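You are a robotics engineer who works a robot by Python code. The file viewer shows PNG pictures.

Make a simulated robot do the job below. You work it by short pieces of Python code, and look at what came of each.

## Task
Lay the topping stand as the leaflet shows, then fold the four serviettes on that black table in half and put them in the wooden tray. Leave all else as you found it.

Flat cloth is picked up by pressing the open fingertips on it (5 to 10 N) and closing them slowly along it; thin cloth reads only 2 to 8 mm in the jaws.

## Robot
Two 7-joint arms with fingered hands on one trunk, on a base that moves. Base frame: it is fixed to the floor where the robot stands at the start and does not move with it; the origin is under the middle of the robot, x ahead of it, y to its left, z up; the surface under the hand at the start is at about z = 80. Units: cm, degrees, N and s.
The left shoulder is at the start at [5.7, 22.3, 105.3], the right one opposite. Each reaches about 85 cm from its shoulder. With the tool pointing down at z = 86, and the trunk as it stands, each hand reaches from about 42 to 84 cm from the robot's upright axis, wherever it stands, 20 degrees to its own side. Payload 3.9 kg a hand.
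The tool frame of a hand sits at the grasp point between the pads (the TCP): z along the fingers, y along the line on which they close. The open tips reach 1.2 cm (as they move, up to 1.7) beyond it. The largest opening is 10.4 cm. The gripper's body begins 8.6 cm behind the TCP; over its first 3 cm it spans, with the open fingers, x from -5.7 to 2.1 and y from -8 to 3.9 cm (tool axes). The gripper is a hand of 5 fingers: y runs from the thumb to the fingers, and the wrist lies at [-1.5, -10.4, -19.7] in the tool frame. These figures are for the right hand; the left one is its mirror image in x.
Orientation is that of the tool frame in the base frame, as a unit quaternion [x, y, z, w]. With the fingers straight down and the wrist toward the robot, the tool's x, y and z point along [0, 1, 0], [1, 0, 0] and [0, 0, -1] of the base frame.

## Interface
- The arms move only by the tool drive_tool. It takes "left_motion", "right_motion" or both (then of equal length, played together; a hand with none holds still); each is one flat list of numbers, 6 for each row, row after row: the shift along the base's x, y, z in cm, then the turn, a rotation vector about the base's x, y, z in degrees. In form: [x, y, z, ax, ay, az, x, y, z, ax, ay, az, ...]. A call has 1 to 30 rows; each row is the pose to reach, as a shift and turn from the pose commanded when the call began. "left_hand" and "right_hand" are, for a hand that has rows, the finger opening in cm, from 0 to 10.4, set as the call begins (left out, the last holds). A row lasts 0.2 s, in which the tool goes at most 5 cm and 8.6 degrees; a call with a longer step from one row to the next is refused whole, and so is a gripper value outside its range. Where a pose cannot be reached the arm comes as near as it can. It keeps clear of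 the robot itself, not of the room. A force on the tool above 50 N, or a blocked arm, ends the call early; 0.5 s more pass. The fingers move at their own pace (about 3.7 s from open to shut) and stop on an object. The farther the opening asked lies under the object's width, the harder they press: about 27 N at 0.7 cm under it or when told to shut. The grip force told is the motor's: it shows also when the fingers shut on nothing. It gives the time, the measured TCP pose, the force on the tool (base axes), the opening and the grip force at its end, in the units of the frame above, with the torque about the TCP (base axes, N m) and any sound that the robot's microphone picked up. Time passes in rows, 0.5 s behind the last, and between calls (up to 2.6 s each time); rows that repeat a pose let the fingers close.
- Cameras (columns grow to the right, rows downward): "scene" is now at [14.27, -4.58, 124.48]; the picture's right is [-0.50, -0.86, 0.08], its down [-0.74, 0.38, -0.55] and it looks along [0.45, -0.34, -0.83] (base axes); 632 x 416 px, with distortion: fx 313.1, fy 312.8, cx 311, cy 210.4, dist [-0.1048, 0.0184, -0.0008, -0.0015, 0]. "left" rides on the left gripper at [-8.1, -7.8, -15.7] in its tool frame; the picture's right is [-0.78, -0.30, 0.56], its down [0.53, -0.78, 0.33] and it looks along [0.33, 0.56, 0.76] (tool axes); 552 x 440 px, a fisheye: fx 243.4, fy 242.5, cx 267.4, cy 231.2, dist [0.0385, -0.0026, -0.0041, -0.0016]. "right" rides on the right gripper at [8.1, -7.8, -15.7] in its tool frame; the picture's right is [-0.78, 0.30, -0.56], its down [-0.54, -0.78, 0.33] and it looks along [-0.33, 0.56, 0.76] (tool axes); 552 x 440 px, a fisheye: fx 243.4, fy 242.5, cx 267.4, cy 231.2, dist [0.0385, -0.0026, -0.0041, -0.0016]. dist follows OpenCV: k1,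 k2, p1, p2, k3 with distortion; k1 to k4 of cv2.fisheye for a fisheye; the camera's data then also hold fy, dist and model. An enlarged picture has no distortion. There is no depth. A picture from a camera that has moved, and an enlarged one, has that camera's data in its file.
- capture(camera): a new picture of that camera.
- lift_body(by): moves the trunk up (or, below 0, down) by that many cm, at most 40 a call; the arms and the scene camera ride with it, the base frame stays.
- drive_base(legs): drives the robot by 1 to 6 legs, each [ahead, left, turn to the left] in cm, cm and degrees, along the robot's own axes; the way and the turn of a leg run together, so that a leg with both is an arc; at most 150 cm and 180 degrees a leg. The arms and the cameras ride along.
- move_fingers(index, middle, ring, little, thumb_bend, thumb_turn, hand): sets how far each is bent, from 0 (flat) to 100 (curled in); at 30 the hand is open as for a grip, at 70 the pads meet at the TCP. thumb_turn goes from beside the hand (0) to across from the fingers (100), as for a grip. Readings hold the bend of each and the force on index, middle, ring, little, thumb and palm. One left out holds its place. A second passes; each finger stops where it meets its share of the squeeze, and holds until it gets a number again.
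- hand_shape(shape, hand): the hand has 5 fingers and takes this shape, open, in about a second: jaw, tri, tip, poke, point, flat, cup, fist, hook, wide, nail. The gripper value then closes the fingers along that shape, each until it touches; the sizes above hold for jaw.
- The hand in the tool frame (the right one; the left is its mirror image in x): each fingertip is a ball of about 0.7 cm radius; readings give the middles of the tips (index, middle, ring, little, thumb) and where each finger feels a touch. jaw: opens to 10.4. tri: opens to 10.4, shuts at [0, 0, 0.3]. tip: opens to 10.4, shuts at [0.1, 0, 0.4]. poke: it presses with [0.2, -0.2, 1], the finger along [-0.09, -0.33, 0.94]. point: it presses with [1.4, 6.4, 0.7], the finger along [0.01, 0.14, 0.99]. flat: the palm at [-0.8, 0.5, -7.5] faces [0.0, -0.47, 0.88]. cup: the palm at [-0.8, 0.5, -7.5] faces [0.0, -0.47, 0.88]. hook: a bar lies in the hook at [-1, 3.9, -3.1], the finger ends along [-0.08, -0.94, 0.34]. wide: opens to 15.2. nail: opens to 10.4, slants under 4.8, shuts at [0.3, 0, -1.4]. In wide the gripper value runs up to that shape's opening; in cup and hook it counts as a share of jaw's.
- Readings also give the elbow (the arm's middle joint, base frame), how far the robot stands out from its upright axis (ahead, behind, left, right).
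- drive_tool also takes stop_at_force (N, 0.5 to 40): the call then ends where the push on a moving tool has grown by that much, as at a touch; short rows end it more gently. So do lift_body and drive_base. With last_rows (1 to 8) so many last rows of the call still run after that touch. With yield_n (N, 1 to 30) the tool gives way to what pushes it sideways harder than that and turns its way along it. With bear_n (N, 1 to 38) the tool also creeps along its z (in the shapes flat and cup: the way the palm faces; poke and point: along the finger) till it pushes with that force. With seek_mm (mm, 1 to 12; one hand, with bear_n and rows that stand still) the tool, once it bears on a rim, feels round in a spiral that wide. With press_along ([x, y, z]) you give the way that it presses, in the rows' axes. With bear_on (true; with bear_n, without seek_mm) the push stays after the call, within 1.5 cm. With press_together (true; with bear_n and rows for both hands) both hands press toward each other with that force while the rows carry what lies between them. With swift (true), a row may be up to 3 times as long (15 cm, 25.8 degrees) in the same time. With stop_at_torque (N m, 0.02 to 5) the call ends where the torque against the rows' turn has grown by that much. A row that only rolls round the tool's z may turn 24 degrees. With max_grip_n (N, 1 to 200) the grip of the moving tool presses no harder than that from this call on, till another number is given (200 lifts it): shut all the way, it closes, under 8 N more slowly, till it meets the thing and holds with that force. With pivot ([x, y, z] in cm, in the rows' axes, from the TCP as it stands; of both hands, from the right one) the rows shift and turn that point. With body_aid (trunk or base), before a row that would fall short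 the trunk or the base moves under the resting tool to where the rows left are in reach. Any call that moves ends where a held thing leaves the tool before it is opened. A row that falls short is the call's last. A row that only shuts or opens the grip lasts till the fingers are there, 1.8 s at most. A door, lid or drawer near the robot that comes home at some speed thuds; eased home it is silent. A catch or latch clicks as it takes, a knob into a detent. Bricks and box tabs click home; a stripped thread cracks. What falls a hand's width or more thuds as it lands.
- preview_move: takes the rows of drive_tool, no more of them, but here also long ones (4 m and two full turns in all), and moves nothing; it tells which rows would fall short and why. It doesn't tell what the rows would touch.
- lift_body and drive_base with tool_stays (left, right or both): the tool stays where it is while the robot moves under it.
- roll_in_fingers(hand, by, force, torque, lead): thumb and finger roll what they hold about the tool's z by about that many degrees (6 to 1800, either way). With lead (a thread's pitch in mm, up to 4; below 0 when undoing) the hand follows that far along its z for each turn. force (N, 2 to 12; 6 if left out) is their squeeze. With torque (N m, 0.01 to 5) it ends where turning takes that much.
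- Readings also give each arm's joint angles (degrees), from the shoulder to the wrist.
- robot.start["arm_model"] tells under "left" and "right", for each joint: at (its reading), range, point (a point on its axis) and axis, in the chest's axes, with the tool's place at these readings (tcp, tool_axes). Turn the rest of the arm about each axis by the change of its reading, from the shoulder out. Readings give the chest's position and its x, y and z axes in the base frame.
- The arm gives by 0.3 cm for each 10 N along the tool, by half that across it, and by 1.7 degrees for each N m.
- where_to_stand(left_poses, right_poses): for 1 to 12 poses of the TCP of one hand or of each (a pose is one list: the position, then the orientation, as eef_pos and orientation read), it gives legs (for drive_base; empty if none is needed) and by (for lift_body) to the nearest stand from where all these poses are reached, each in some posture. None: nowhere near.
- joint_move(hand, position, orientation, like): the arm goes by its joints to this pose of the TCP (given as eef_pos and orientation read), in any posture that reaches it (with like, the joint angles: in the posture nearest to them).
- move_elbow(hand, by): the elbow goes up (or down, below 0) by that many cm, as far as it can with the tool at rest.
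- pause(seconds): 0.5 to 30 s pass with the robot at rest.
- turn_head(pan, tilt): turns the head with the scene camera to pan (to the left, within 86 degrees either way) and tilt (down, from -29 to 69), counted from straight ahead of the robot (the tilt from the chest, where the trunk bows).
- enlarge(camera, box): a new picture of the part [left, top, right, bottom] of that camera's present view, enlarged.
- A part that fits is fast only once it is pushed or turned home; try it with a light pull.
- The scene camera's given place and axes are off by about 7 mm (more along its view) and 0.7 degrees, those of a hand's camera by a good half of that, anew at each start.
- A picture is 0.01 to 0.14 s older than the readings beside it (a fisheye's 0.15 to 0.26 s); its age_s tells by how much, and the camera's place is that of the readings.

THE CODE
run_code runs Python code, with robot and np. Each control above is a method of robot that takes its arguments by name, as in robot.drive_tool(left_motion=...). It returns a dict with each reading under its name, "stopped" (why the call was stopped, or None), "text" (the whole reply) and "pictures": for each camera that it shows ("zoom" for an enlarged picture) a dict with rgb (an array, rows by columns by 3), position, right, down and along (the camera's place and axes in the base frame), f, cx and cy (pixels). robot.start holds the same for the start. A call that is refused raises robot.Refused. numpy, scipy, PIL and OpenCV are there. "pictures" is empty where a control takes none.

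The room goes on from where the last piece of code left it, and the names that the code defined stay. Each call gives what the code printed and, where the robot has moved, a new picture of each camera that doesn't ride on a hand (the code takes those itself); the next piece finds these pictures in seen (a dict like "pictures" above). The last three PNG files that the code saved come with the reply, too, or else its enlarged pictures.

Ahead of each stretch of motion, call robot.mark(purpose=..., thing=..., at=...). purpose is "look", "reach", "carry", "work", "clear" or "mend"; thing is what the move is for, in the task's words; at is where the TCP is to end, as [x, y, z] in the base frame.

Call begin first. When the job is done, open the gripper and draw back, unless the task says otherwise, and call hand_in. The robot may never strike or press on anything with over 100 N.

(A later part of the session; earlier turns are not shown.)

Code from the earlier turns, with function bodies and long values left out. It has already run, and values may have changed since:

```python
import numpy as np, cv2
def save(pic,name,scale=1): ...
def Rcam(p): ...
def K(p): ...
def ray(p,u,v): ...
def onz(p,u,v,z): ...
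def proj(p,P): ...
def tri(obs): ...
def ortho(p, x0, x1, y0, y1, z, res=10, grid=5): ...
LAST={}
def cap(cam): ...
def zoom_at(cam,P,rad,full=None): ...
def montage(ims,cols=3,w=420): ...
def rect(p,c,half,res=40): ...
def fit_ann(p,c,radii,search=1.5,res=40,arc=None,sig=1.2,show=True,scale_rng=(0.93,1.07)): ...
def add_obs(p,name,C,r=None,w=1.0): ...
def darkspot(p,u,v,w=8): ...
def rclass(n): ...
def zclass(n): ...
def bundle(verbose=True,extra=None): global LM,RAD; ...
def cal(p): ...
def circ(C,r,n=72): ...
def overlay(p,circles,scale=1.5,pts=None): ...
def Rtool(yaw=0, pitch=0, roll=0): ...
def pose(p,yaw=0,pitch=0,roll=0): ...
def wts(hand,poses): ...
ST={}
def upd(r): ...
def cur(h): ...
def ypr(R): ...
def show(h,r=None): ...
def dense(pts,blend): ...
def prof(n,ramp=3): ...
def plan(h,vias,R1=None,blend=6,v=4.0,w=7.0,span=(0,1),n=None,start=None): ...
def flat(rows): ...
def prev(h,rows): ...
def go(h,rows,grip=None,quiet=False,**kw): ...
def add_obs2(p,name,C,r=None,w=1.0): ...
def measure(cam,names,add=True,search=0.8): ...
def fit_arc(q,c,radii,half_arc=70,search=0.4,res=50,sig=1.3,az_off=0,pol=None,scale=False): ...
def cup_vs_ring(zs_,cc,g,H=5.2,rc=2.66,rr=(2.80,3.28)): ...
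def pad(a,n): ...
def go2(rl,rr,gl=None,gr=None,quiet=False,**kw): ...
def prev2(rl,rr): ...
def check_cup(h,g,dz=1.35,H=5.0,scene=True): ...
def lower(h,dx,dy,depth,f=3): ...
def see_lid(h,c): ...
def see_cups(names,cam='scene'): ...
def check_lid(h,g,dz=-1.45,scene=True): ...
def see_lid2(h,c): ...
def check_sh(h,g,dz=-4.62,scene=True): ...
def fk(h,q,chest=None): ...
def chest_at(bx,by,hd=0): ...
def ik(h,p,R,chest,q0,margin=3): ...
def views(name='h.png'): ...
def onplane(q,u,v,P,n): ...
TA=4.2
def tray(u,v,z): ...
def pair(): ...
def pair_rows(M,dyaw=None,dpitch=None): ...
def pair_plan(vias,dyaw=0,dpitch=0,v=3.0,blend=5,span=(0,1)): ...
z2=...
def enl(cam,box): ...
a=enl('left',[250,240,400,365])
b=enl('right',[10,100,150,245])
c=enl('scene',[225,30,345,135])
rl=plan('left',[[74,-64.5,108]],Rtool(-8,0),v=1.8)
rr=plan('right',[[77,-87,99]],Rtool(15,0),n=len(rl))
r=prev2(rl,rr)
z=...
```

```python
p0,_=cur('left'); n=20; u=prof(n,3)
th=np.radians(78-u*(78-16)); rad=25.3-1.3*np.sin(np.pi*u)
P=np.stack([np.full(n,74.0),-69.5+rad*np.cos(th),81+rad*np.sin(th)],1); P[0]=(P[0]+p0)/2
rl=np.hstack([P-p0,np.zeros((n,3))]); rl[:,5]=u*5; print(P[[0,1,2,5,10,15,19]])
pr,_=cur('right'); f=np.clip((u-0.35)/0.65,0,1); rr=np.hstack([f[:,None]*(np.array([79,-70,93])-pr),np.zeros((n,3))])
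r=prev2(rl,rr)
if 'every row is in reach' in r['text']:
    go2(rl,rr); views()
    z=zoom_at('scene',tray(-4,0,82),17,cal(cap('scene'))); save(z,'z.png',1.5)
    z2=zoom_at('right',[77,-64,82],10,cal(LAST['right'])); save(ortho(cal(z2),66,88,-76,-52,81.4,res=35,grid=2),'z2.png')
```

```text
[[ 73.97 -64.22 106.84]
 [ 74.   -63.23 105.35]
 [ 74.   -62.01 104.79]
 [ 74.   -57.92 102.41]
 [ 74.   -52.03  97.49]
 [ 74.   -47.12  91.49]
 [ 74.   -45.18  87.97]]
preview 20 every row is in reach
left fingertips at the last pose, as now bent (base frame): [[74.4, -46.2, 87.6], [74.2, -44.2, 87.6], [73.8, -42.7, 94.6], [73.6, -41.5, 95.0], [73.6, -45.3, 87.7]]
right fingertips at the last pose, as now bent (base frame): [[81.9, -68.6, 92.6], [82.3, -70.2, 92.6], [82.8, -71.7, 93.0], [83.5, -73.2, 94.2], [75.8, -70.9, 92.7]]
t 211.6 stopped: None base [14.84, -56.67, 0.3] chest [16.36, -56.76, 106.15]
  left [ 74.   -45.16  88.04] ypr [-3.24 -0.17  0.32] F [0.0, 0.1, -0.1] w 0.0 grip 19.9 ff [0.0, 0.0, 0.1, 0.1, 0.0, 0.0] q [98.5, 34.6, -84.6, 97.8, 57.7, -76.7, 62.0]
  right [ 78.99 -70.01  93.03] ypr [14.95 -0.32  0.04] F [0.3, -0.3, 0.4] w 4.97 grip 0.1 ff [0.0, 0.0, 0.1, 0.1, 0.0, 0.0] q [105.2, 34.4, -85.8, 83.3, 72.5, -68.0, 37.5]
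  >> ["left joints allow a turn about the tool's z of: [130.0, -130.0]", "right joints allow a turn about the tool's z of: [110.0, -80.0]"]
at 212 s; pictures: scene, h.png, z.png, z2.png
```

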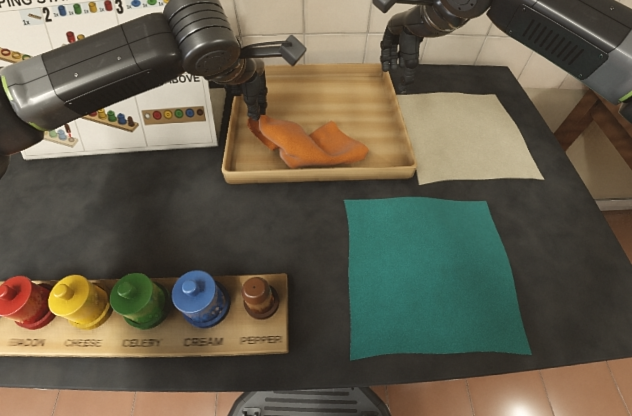

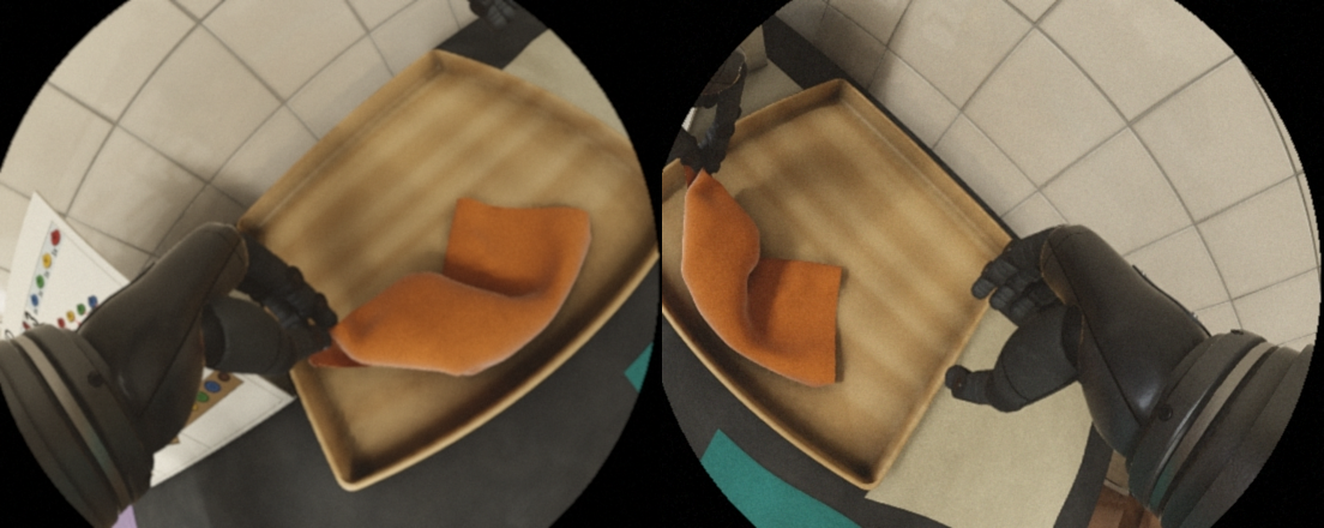

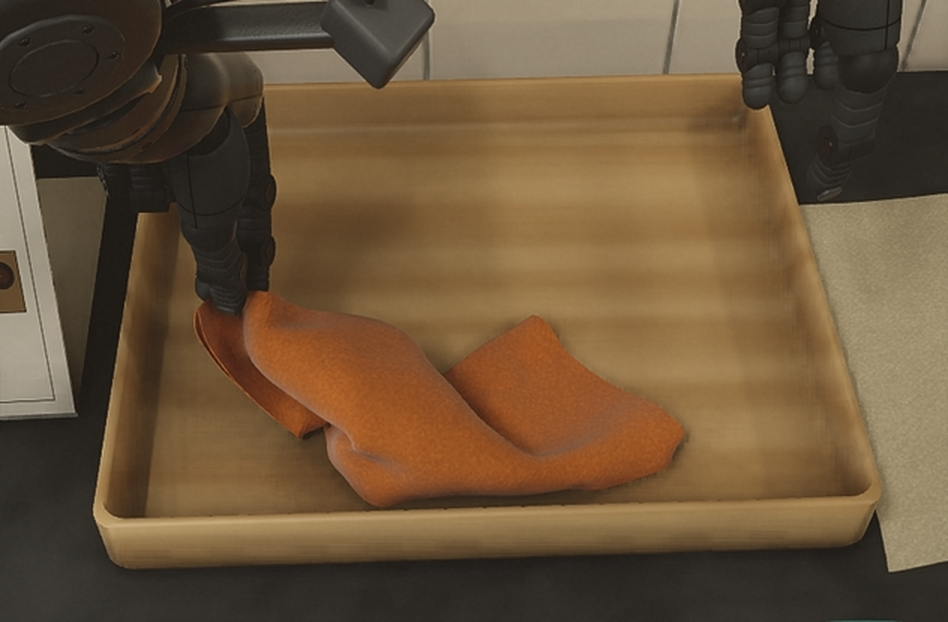

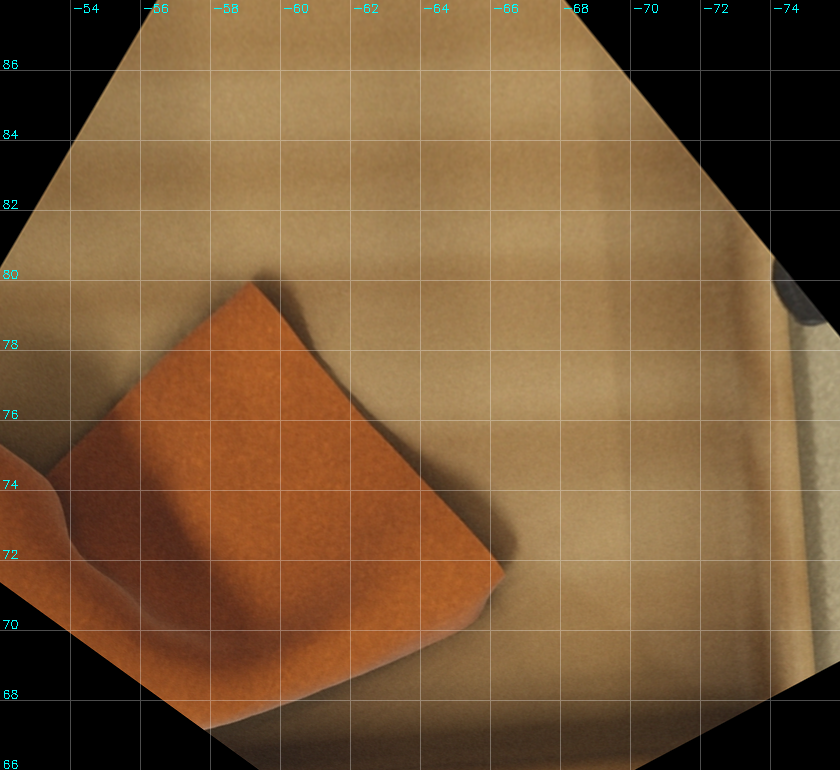

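```python
zs=[zoom_at(h,[79,-58.5,81.8],3.5,cal(LAST[h])) for h in('left','right','scene')]+[zoom_at(h,[71.5,-65.5,81.8],3.5,cal(LAST[h])) for h in('left','right','scene')]
save(montage(zs,3,480),'z.png')
```

```text
at 212 s; pictures: z.png
```

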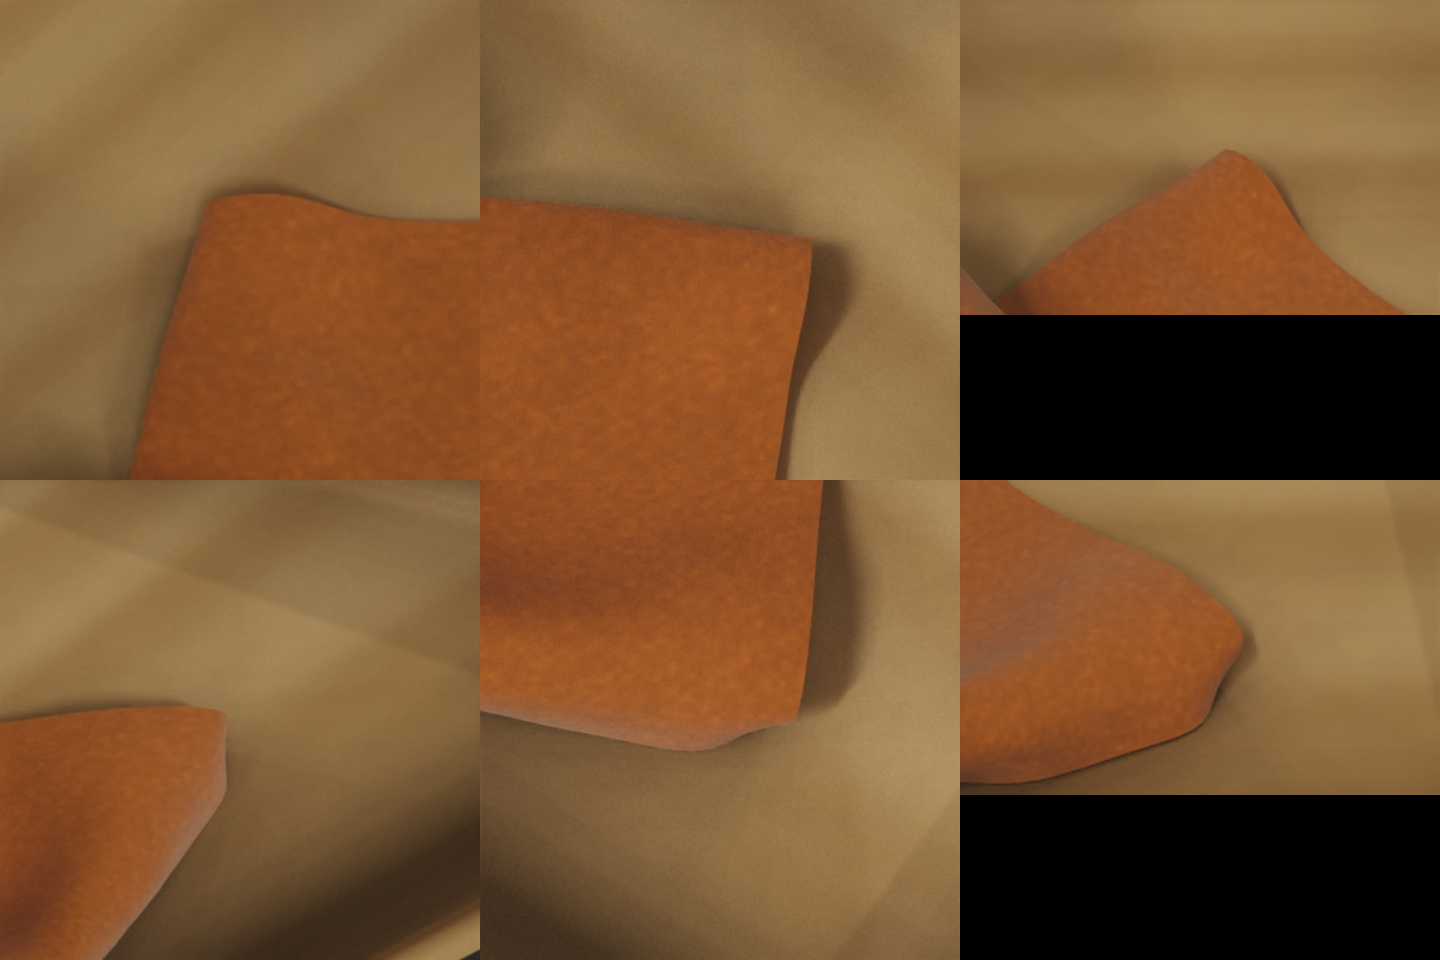

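```python
k=552/480; ks=632/480
E,res=tri([(cal(zs[0]),212*k,203*k),(cal(zs[1]),332*k,240*k),(cal(zs[2]),268*ks,150*ks)]); print(E,res)
E2=onz(cal(zs[1]),0,198*k,E[2]); dcr=(E2-E); dcr/=np.linalg.norm(dcr); print('crease dir',dcr)
out=np.array([dcr[1],-dcr[0],0]); yaw=np.degrees(np.arctan2(out[1],out[0])); print(yaw)
T=E+dcr*3.2-out*0.7; T[2]=83.6; print(T)
robot.mark(purpose='mend',thing='orange serviette',at=[float(T[0]),float(T[1]),82.0])
rr=plan('right',[[T[0],T[1],90],T],Rtool(yaw+4),blend=[4],v=2.2,span=(0,0.7))
rl=plan('left',[[73,-45.0,91]],Rtool(-25,0),n=len(rr)-3)
r=prev2(rl,rr)
if 'every row is in reach' in r['text']:
    go2(rl,rr,None,3.8); views()
    z=zoom_at('scene',tray(-4,0,82),17,cal(cap('scene'))); save(z,'z.png',1.5)
    z2=zoom_at('right',[T[0],T[1],82],7,cal(LAST['right'])); save(ortho(cal(z2),70,86,-66,-50,81.6,res=45,grid=2),'z2.png')
```

```text
[ 79.96 -59.15  81.41] [0.03, 0.01, 0.02]
crease dir [-0.68  0.74  0.  ]
42.624864980750814
[ 77.27 -57.27  83.6 ]
preview 12 every row is in reach
left fingertips at the last pose, as now bent (base frame): [[73.0, -46.1, 90.6], [73.6, -44.2, 90.5], [73.7, -42.6, 97.5], [74.0, -41.4, 97.9], [72.6, -45.0, 90.6]]
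right fingertips at the last pose, as now bent (base frame): [[79.0, -54.5, 83.2], [80.2, -55.7, 83.2], [81.5, -56.7, 83.6], [82.8, -57.6, 84.8], [75.0, -59.7, 83.3]]
t 214.3 stopped: None base [14.84, -56.67, 0.3] chest [16.4, -56.7, 106.06]
  left [ 73.04 -45.04  91.02] ypr [-24.65   0.17  -0.38] F [-0.2, 0.0, 0.1] w 0.0 grip 20.4 ff [0.0, 0.0, 0.0, 0.0, 0.0, 0.0] q [100.0, 39.5, -81.3, 97.6, 71.0, -67.8, 35.9]
  right [ 77.19 -57.22  83.63] ypr [46.67  0.11  0.04] F [0.3, -0.2, 0.4] w 3.8 grip 0.1 ff [0.1, 0.1, 0.0, 0.0, 0.1, 0.1] q [94.8, 21.8, -86.1, 75.4, 80.0, -54.1, 8.7]
  >> ["left joints allow a turn about the tool's z of: [110.0, -150.0]", "right joints allow a turn about the tool's z of: [100.0, -60.0]"]
at 214 s; pictures: scene, h.png, z.png, z2.png
```

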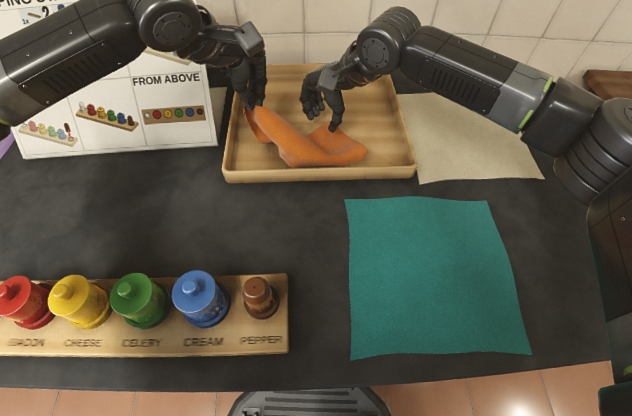

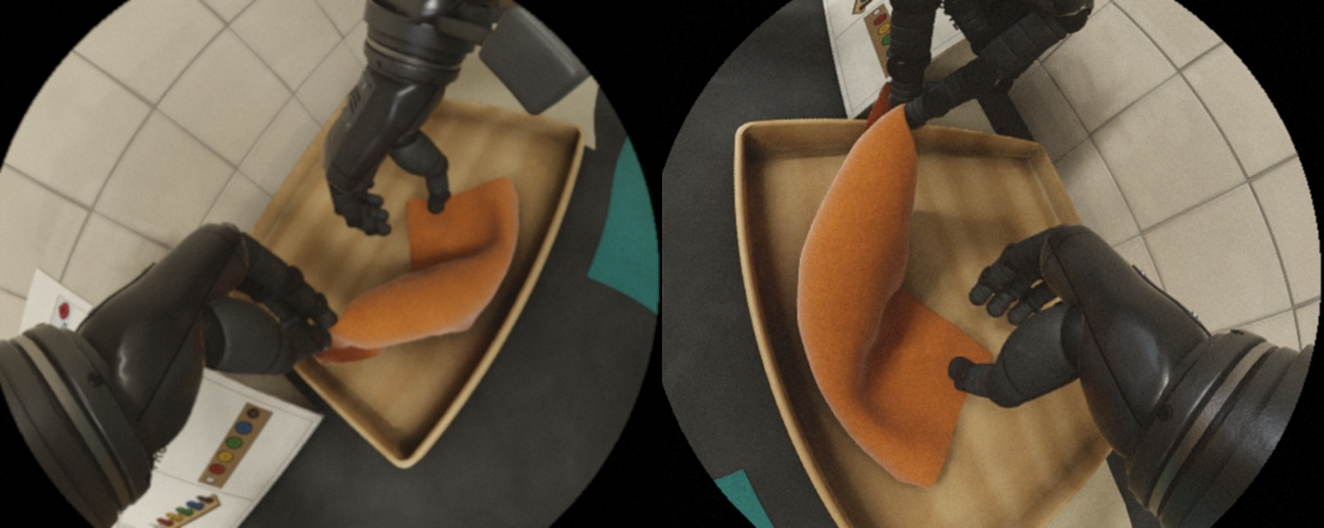

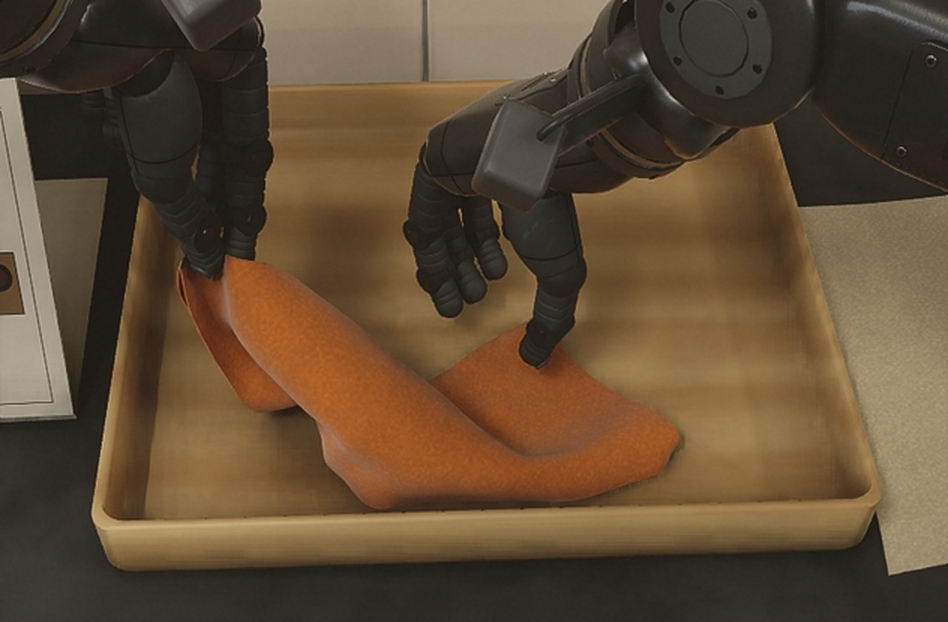

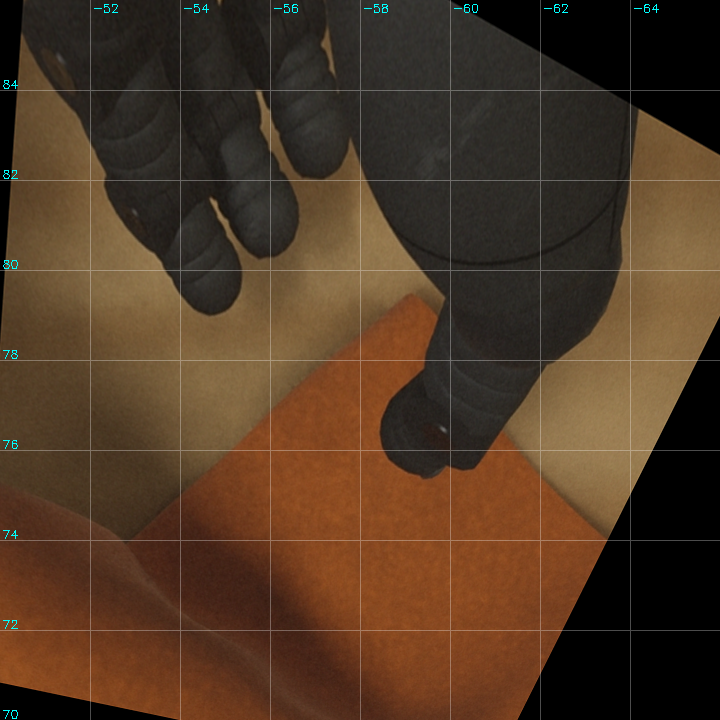

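```python
r=go('right',np.array([[0,0,-0.6,0,0,0],[0,0,-1.2,0,0,0]]+[[0,0,-1.3,0,0,0]]*5),bear_n=6)
r=go('right',np.zeros((9,6)),0,bear_n=6,max_grip_n=20); print(ST['right_fingertips'],ST['right_bend'])
views()
zz=[zoom_at(h,cur('right')[0]+[0,0,0],5,cal(cap(h))) for h in('left','right','scene')]; save(montage(zz,3,480),'z.png')
```

```text
t 215.9 stopped: None base [14.84, -56.67, 0.3] chest [16.29, -56.7, 106.07]
  right [ 77.27 -57.17  81.85] ypr [46.67 -0.    0.  ] F [-0.5, -0.7, 7.3] w 3.89 grip 0.0 ff [0.1, 0.0, 0.0, 0.0, 0.0, 0.1] q [92.9, 21.3, -86.4, 74.3, 78.9, -52.8, 8.3]
  >> ["right joints allow a turn about the tool's z of: [90.0, -60.0]"]
t 219.7 stopped: None base [14.84, -56.67, 0.3] chest [16.34, -56.7, 106.06]
  right [ 77.28 -57.2   81.92] ypr [46.67  0.3  -0.13] F [0.9, -1.0, 5.8] w 0.0 grip 20.1 ff [0.0, 0.0, 0.0, 0.0, 0.0, 0.0] q [92.9, 21.5, -86.3, 74.8, 78.6, -52.7, 8.5]
  >> ["right joints allow a turn about the tool's z of: [90.0, -60.0]"]
[[0.68, 0.29, 0.42], [-1.13, 0.11, 0.42], [-2.64, -0.14, 0.07], [-4.34, 0.24, -1.18], [-0.05, -0.68, 0.36]] [70.0, 71.0, 72.0, 72.0, 70.0, 100.0]
at 220 s; pictures: scene, h.png, z.png
```

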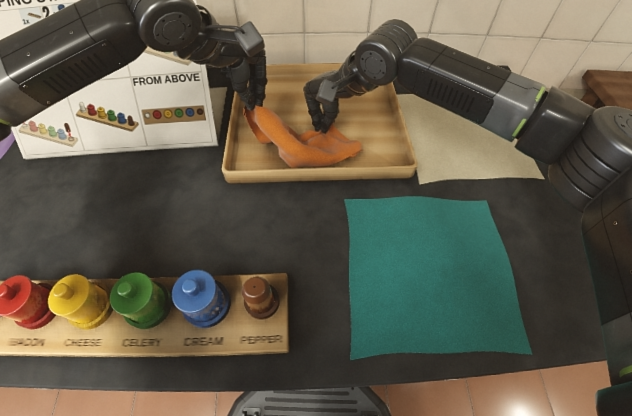

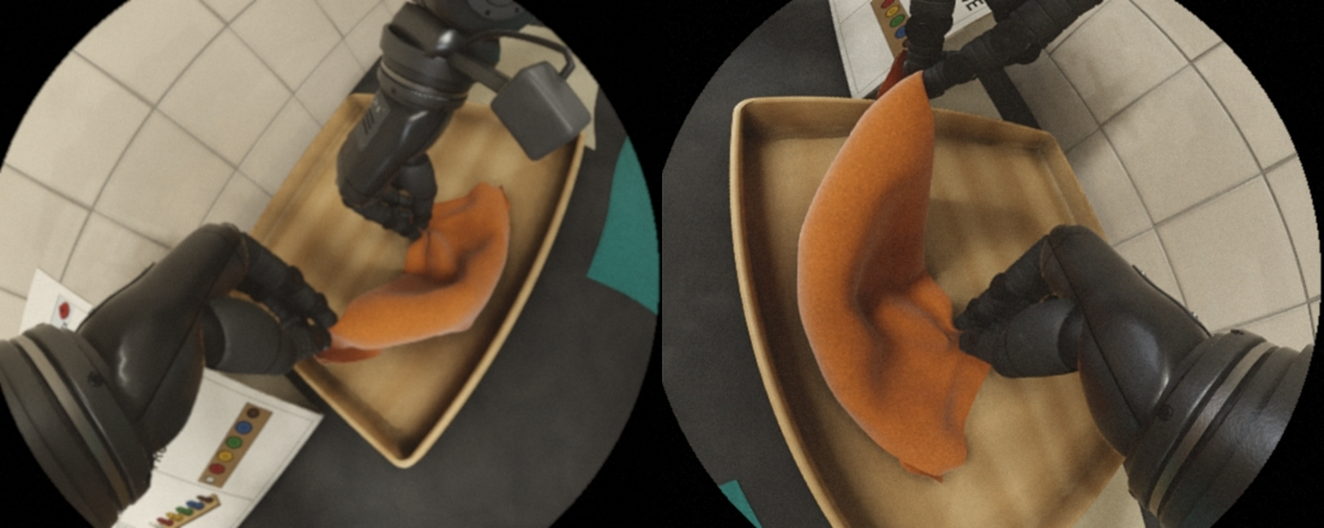

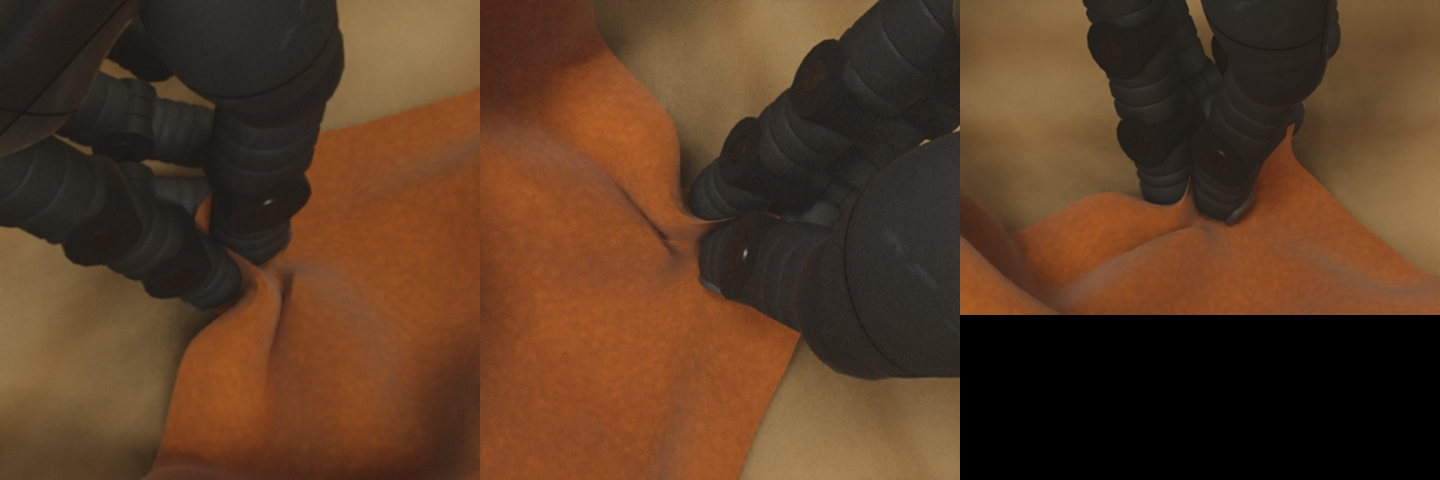

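```python
robot.mark(purpose='mend',thing='orange serviette',at=[80,-66,99])
pr,_=cur('right'); TL=tray(-3,9.1,99); TR=tray(-3,-10.1,99)
rr=plan('right',[[pr[0]+0.3,pr[1]-2,90],TR],Rtool(16),blend=[5],v=1.8,span=(0.25,1))
rl=plan('left',[TL],Rtool(-7),n=len(rr))
r=prev2(rl,rr)
if 'every row is in reach' in r['text']:
    go2(rl,rr); views(); print(ST['left_fingertips'],ST['right_fingertips'])
    z=zoom_at('scene',(cur('left')[0]+cur('right')[0])/2-[0,0,7],16,cal(cap('scene'))); save(z,'z.png',1.5)
```

```text
preview 14 every row is in reach
left fingertips at the last pose, as now bent (base frame): [[77.7, -47.9, 98.5], [77.8, -45.9, 98.5], [77.5, -44.3, 105.5], [77.4, -43.1, 105.9], [77.2, -46.9, 98.6]]
right fingertips at the last pose, as now bent (base frame): [[79.0, -65.3, 98.2], [79.4, -67.0, 98.2], [79.6, -68.7, 98.5], [80.3, -70.1, 99.8], [78.2, -66.2, 98.2]]
t 222.9 stopped: None base [14.84, -56.67, 0.3] chest [16.4, -56.75, 106.08]
  left [ 77.58 -46.83  98.99] ypr [-7.22 -0.08 -0.09] F [0.0, 0.0, 0.0] w 0.0 grip 20.0 ff [0.0, 0.0, 0.0, 0.0, 0.0, 0.1] q [109.4, 27.6, -81.1, 82.6, 69.8, -79.5, 48.1]
  right [ 78.87 -66.02  98.65] ypr [16.42 -0.16  0.02] F [0.2, -0.1, -0.2] w 0.0 grip 20.0 ff [0.0, 0.0, 0.0, 0.1, 0.0, 0.0] q [110.1, 28.0, -83.3, 78.8, 75.5, -73.2, 36.8]
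  >> ["left joints allow a turn about the tool's z of: [90.0, -100.0]", "right joints allow a turn about the tool's z of: [100.0, -80.0]"]
[[-0.99, 0.45, 0.37], [0.97, 0.04, 0.44], [2.46, -0.41, -6.53], [3.74, -0.58, -7.02], [-0.08, -0.41, 0.29]] [[0.68, 0.29, 0.42], [-1.01, 0.16, 0.45], [-2.64, -0.14, 0.07], [-4.34, 0.24, -1.18], [-0.05, -0.68, 0.36]]
at 224 s; pictures: scene, h.png, z.png
```

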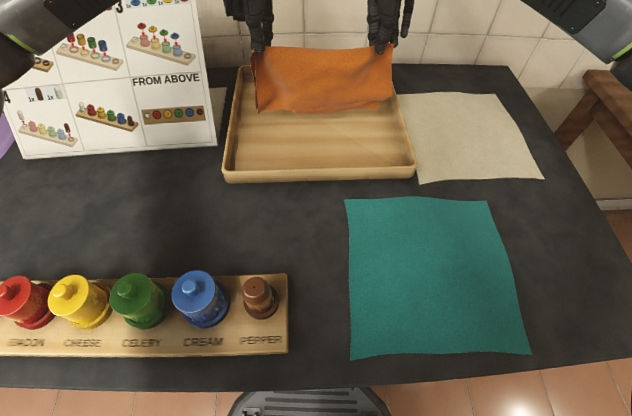

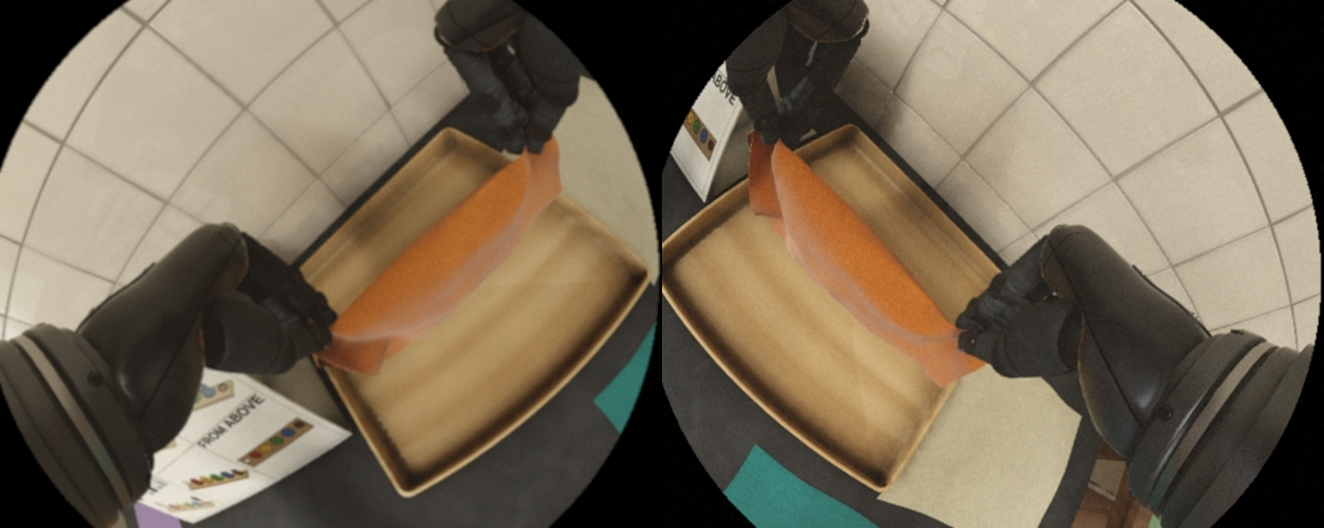

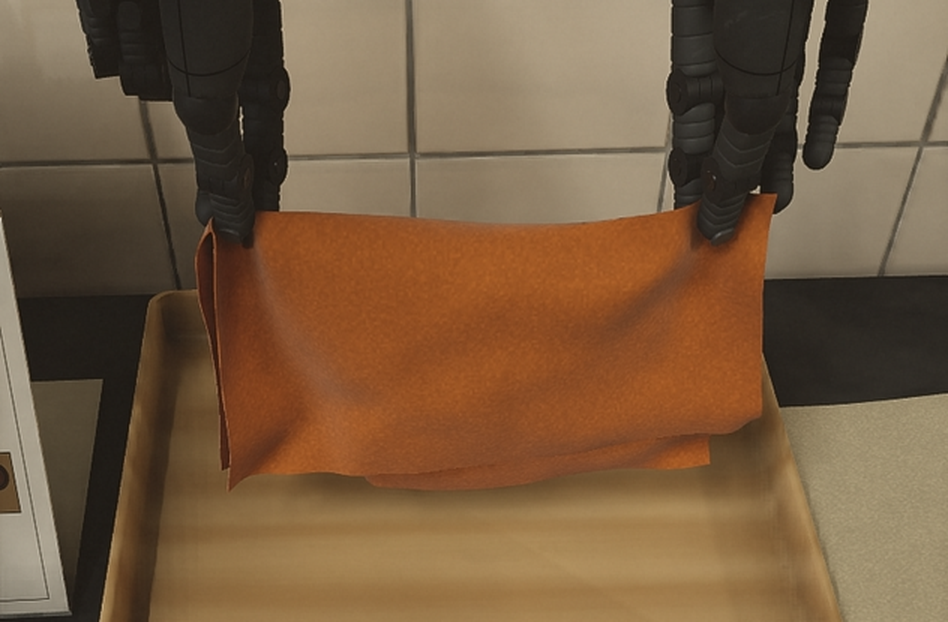

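```python
FLOOR=80.9
robot.mark(purpose='carry',thing='orange serviette',at=[82,-66,82.8])
m0,yw,d=pair(); print(m0,yw,d)
rl,rr=pair_plan([tray(11.5,-0.3,FLOOR+15.2)],TA-yw,14,v=1.5)
n=len(rl); u=np.minimum(1,np.arange(1,n+1)/3); rl[:,1]-=0.1*u; rr[:,1]+=0.1*u; rr[:,2]+=0.17*prof(n); rl[:,2]-=0.17*prof(n)
r=prev2(rl,rr)
if 'every row is in reach' in r['text']:
    go2(rl,rr); views()
    z=zoom_at('scene',tray(8,0,86),19,cal(cap('scene'))); save(z,'z.png',1.5)
```

```text
[ 78.22 -56.42  98.82] 3.8457803187836133 19.233309647587955
preview 13 every row is in reach
left fingertips at the last pose, as now bent (base frame): [[92.3, -46.7, 95.7], [92.3, -44.7, 95.7], [90.3, -43.3, 102.5], [90.1, -42.1, 102.9], [91.6, -45.7, 95.7]]
right fingertips at the last pose, as now bent (base frame): [[93.6, -63.9, 95.7], [94.0, -65.6, 95.7], [94.1, -67.3, 96.1], [94.5, -68.8, 97.5], [92.9, -64.9, 95.5]]
t 227.5 stopped: None base [14.84, -56.67, 0.3] chest [16.45, -56.74, 106.17]
  left [ 91.98 -45.66  96.04] ypr [-6.54 13.59  2.66] F [0.2, 0.2, -0.2] w 0.0 grip 20.3 ff [0.0, 0.0, 0.1, 0.0, 0.0, 0.0] q [103.5, 16.0, -82.7, 52.7, 58.6, -56.9, 35.4]
  right [ 93.47 -64.7   96.1 ] ypr [16.26 13.51 -3.09] F [-0.1, -0.5, 0.1] w 0.0 grip 20.0 ff [0.0, 0.1, 0.0, 0.0, 0.1, 0.0] q [103.8, 11.4, -82.4, 42.4, 69.2, -51.1, 18.7]
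  >> ["left joints allow a turn about the tool's z of: [40.0, -50.0]", "right joints allow a turn about the tool's z of: [50.0, -20.0]"]
at 228 s; pictures: scene, h.png, z.png
```

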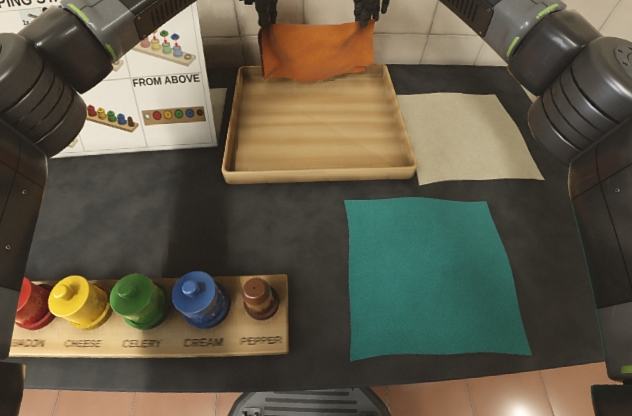

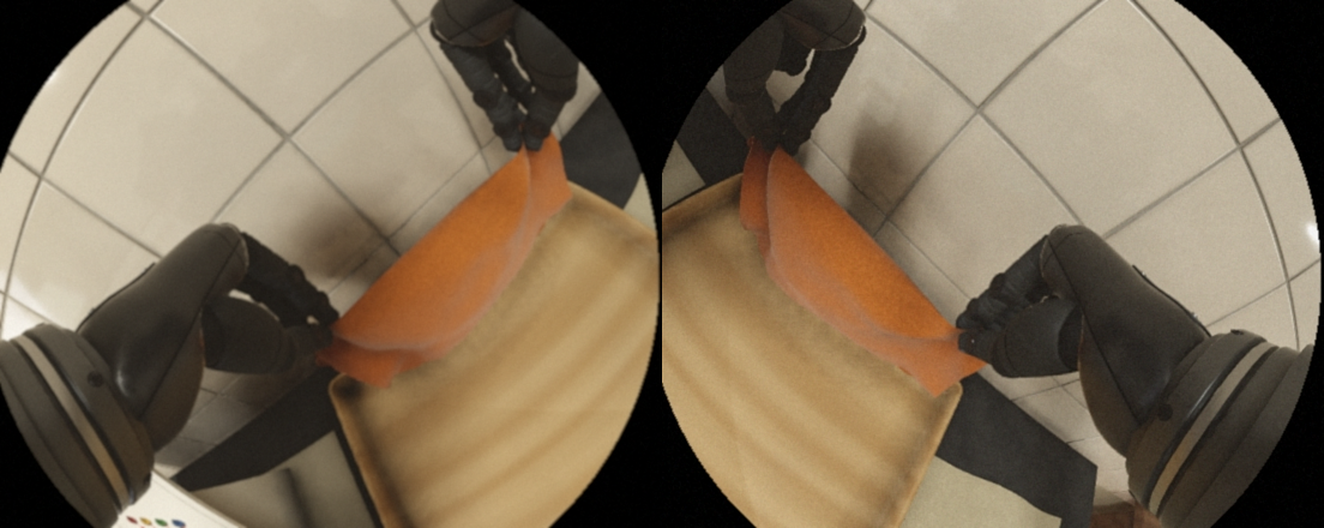

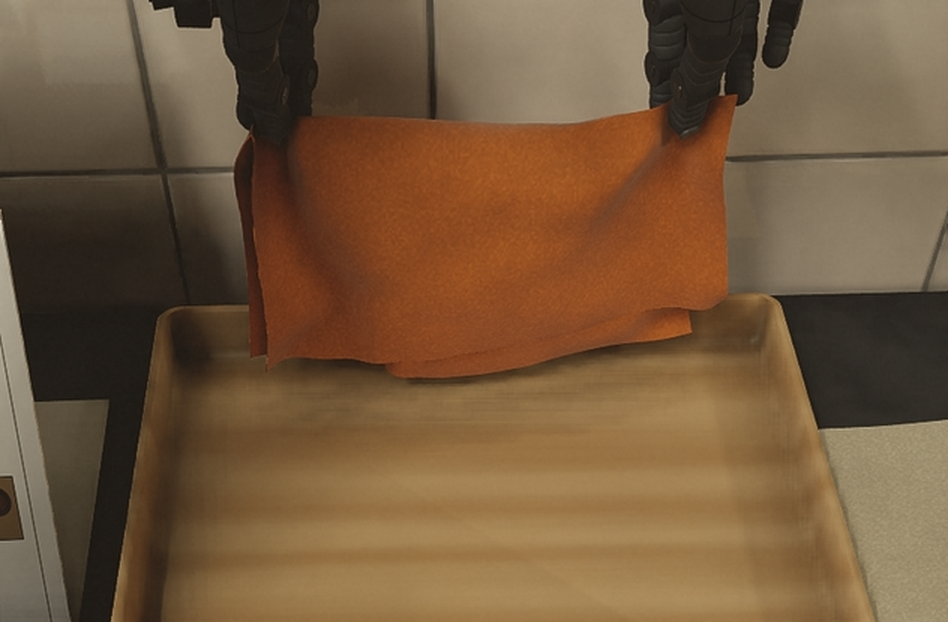

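```python
def lay_rows(u0,u1,v,hend,n=16,spread=0.4,dpitch=6,L=13.2):
    m0,yw,d=pair(); s=prof(n,3); h0=m0[2]-FLOOR
    th=np.radians(90*(1-s)); 
    uu=u0+(u1-u0)*(0.85*np.cos(th)+0.15*s); hh=hend+(L-hend)*(0.85*np.sin(th)+0.15*(1-s))+(h0-L)*np.clip(1-s/0.18,0,1)
    M=np.array([tray(a,v,FLOOR+b) for a,b in zip(uu,hh)])
    rl,rr=pair_rows(M,(TA-yw)*s,dpitch*s)
    sp=np.clip(s/0.6,0,1)*spread/2; rl[:,1]+=sp; rr[:,1]-=sp
    return rl,rr,M
rl,rr,M=lay_rows(11.5,-0.6,-0.3,2.0); print(M)
r=prev2(rl,rr)
if 'every row is in reach' in r['text']:
    go2(rl,rr); views()
    z=zoom_at('scene',tray(6,0,82),18,cal(cap('scene'))); save(z,'z.png',1.5)
```

```text
[[ 92.46 -55.17  95.91]
 [ 91.77 -55.22  95.39]
 [ 90.63 -55.31  94.46]
 [ 89.29 -55.41  93.35]
 [ 87.99 -55.5   92.81]
 [ 86.76 -55.59  92.15]
 [ 85.6  -55.68  91.36]
 [ 84.53 -55.76  90.47]
 [ 83.57 -55.83  89.48]
 [ 82.73 -55.89  88.41]
 [ 82.01 -55.94  87.26]
 [ 81.44 -55.98  86.06]
 [ 81.   -56.02  84.81]
 [ 80.75 -56.03  83.75]
 [ 80.65 -56.04  83.11]
 [ 80.62 -56.04  82.9 ]]
preview 16 every row is in reach
left fingertips at the last pose, as now bent (base frame): [[80.5, -47.5, 82.5], [80.2, -45.4, 82.6], [77.6, -44.0, 89.1], [77.4, -42.8, 89.5], [79.7, -46.5, 82.5]]
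right fingertips at the last pose, as now bent (base frame): [[81.5, -65.0, 82.5], [81.8, -66.7, 82.6], [81.9, -68.4, 82.9], [82.2, -69.9, 84.4], [80.8, -65.9, 82.3]]
t 235.4 stopped: None base [14.84, -56.67, 0.3] chest [16.36, -56.76, 106.09]
  left [ 79.93 -46.39  82.93] ypr [-6.11 19.72  3.7 ] F [0.2, 0.3, 1.7] w 0.0 grip 20.1 ff [0.0, 0.1, 0.1, 0.0, 0.0, 0.0] q [90.2, 33.0, -90.7, 96.2, 26.9, -62.0, 72.1]
  right [ 81.26 -65.77  82.97] ypr [15.81 19.08 -4.08] F [-0.1, -0.2, 0.7] w 0.0 grip 20.0 ff [0.0, 0.0, 0.1, 0.0, 0.1, 0.0] q [91.7, 33.8, -91.9, 92.3, 32.9, -51.0, 62.5]
  >> ["left joints allow a turn about the tool's z of: [40.0, -140.0]", "right joints allow a turn about the tool's z of: [140.0, -30.0]"]
at 235 s; pictures: scene, h.png, z.png
```

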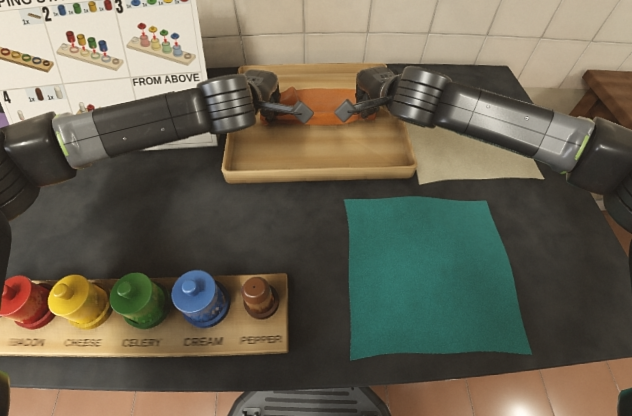

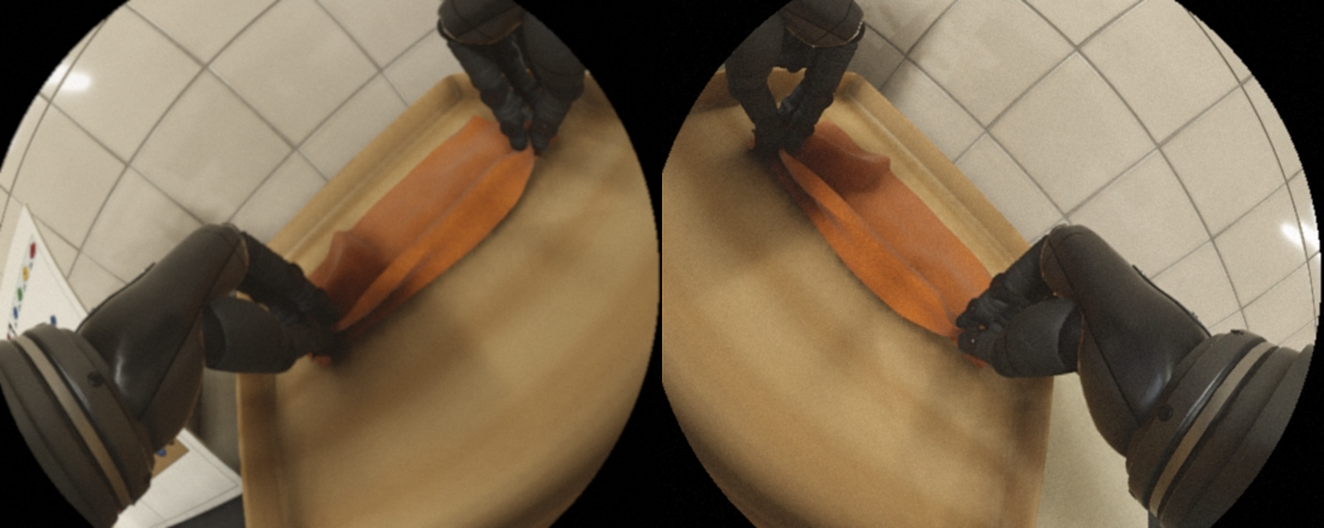

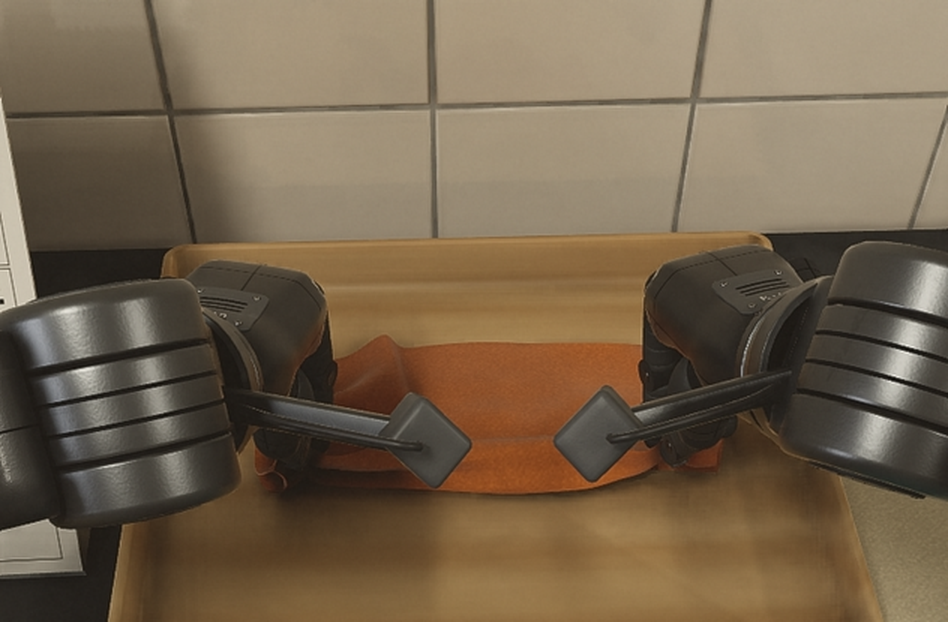

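```python
zs=[zoom_at(h,tray(5,0,81.5),13,cal(LAST[h])) for h in('left','right')]
save(montage(zs,2,700),'z1.png')
save(np.vstack([ortho(cal(LAST[h]),74,100,-74,-38,81.2,res=22,grid=5) for h in('left','right')]),'z2.png')
```

```text
at 235 s; pictures: z1.png, z2.png
```

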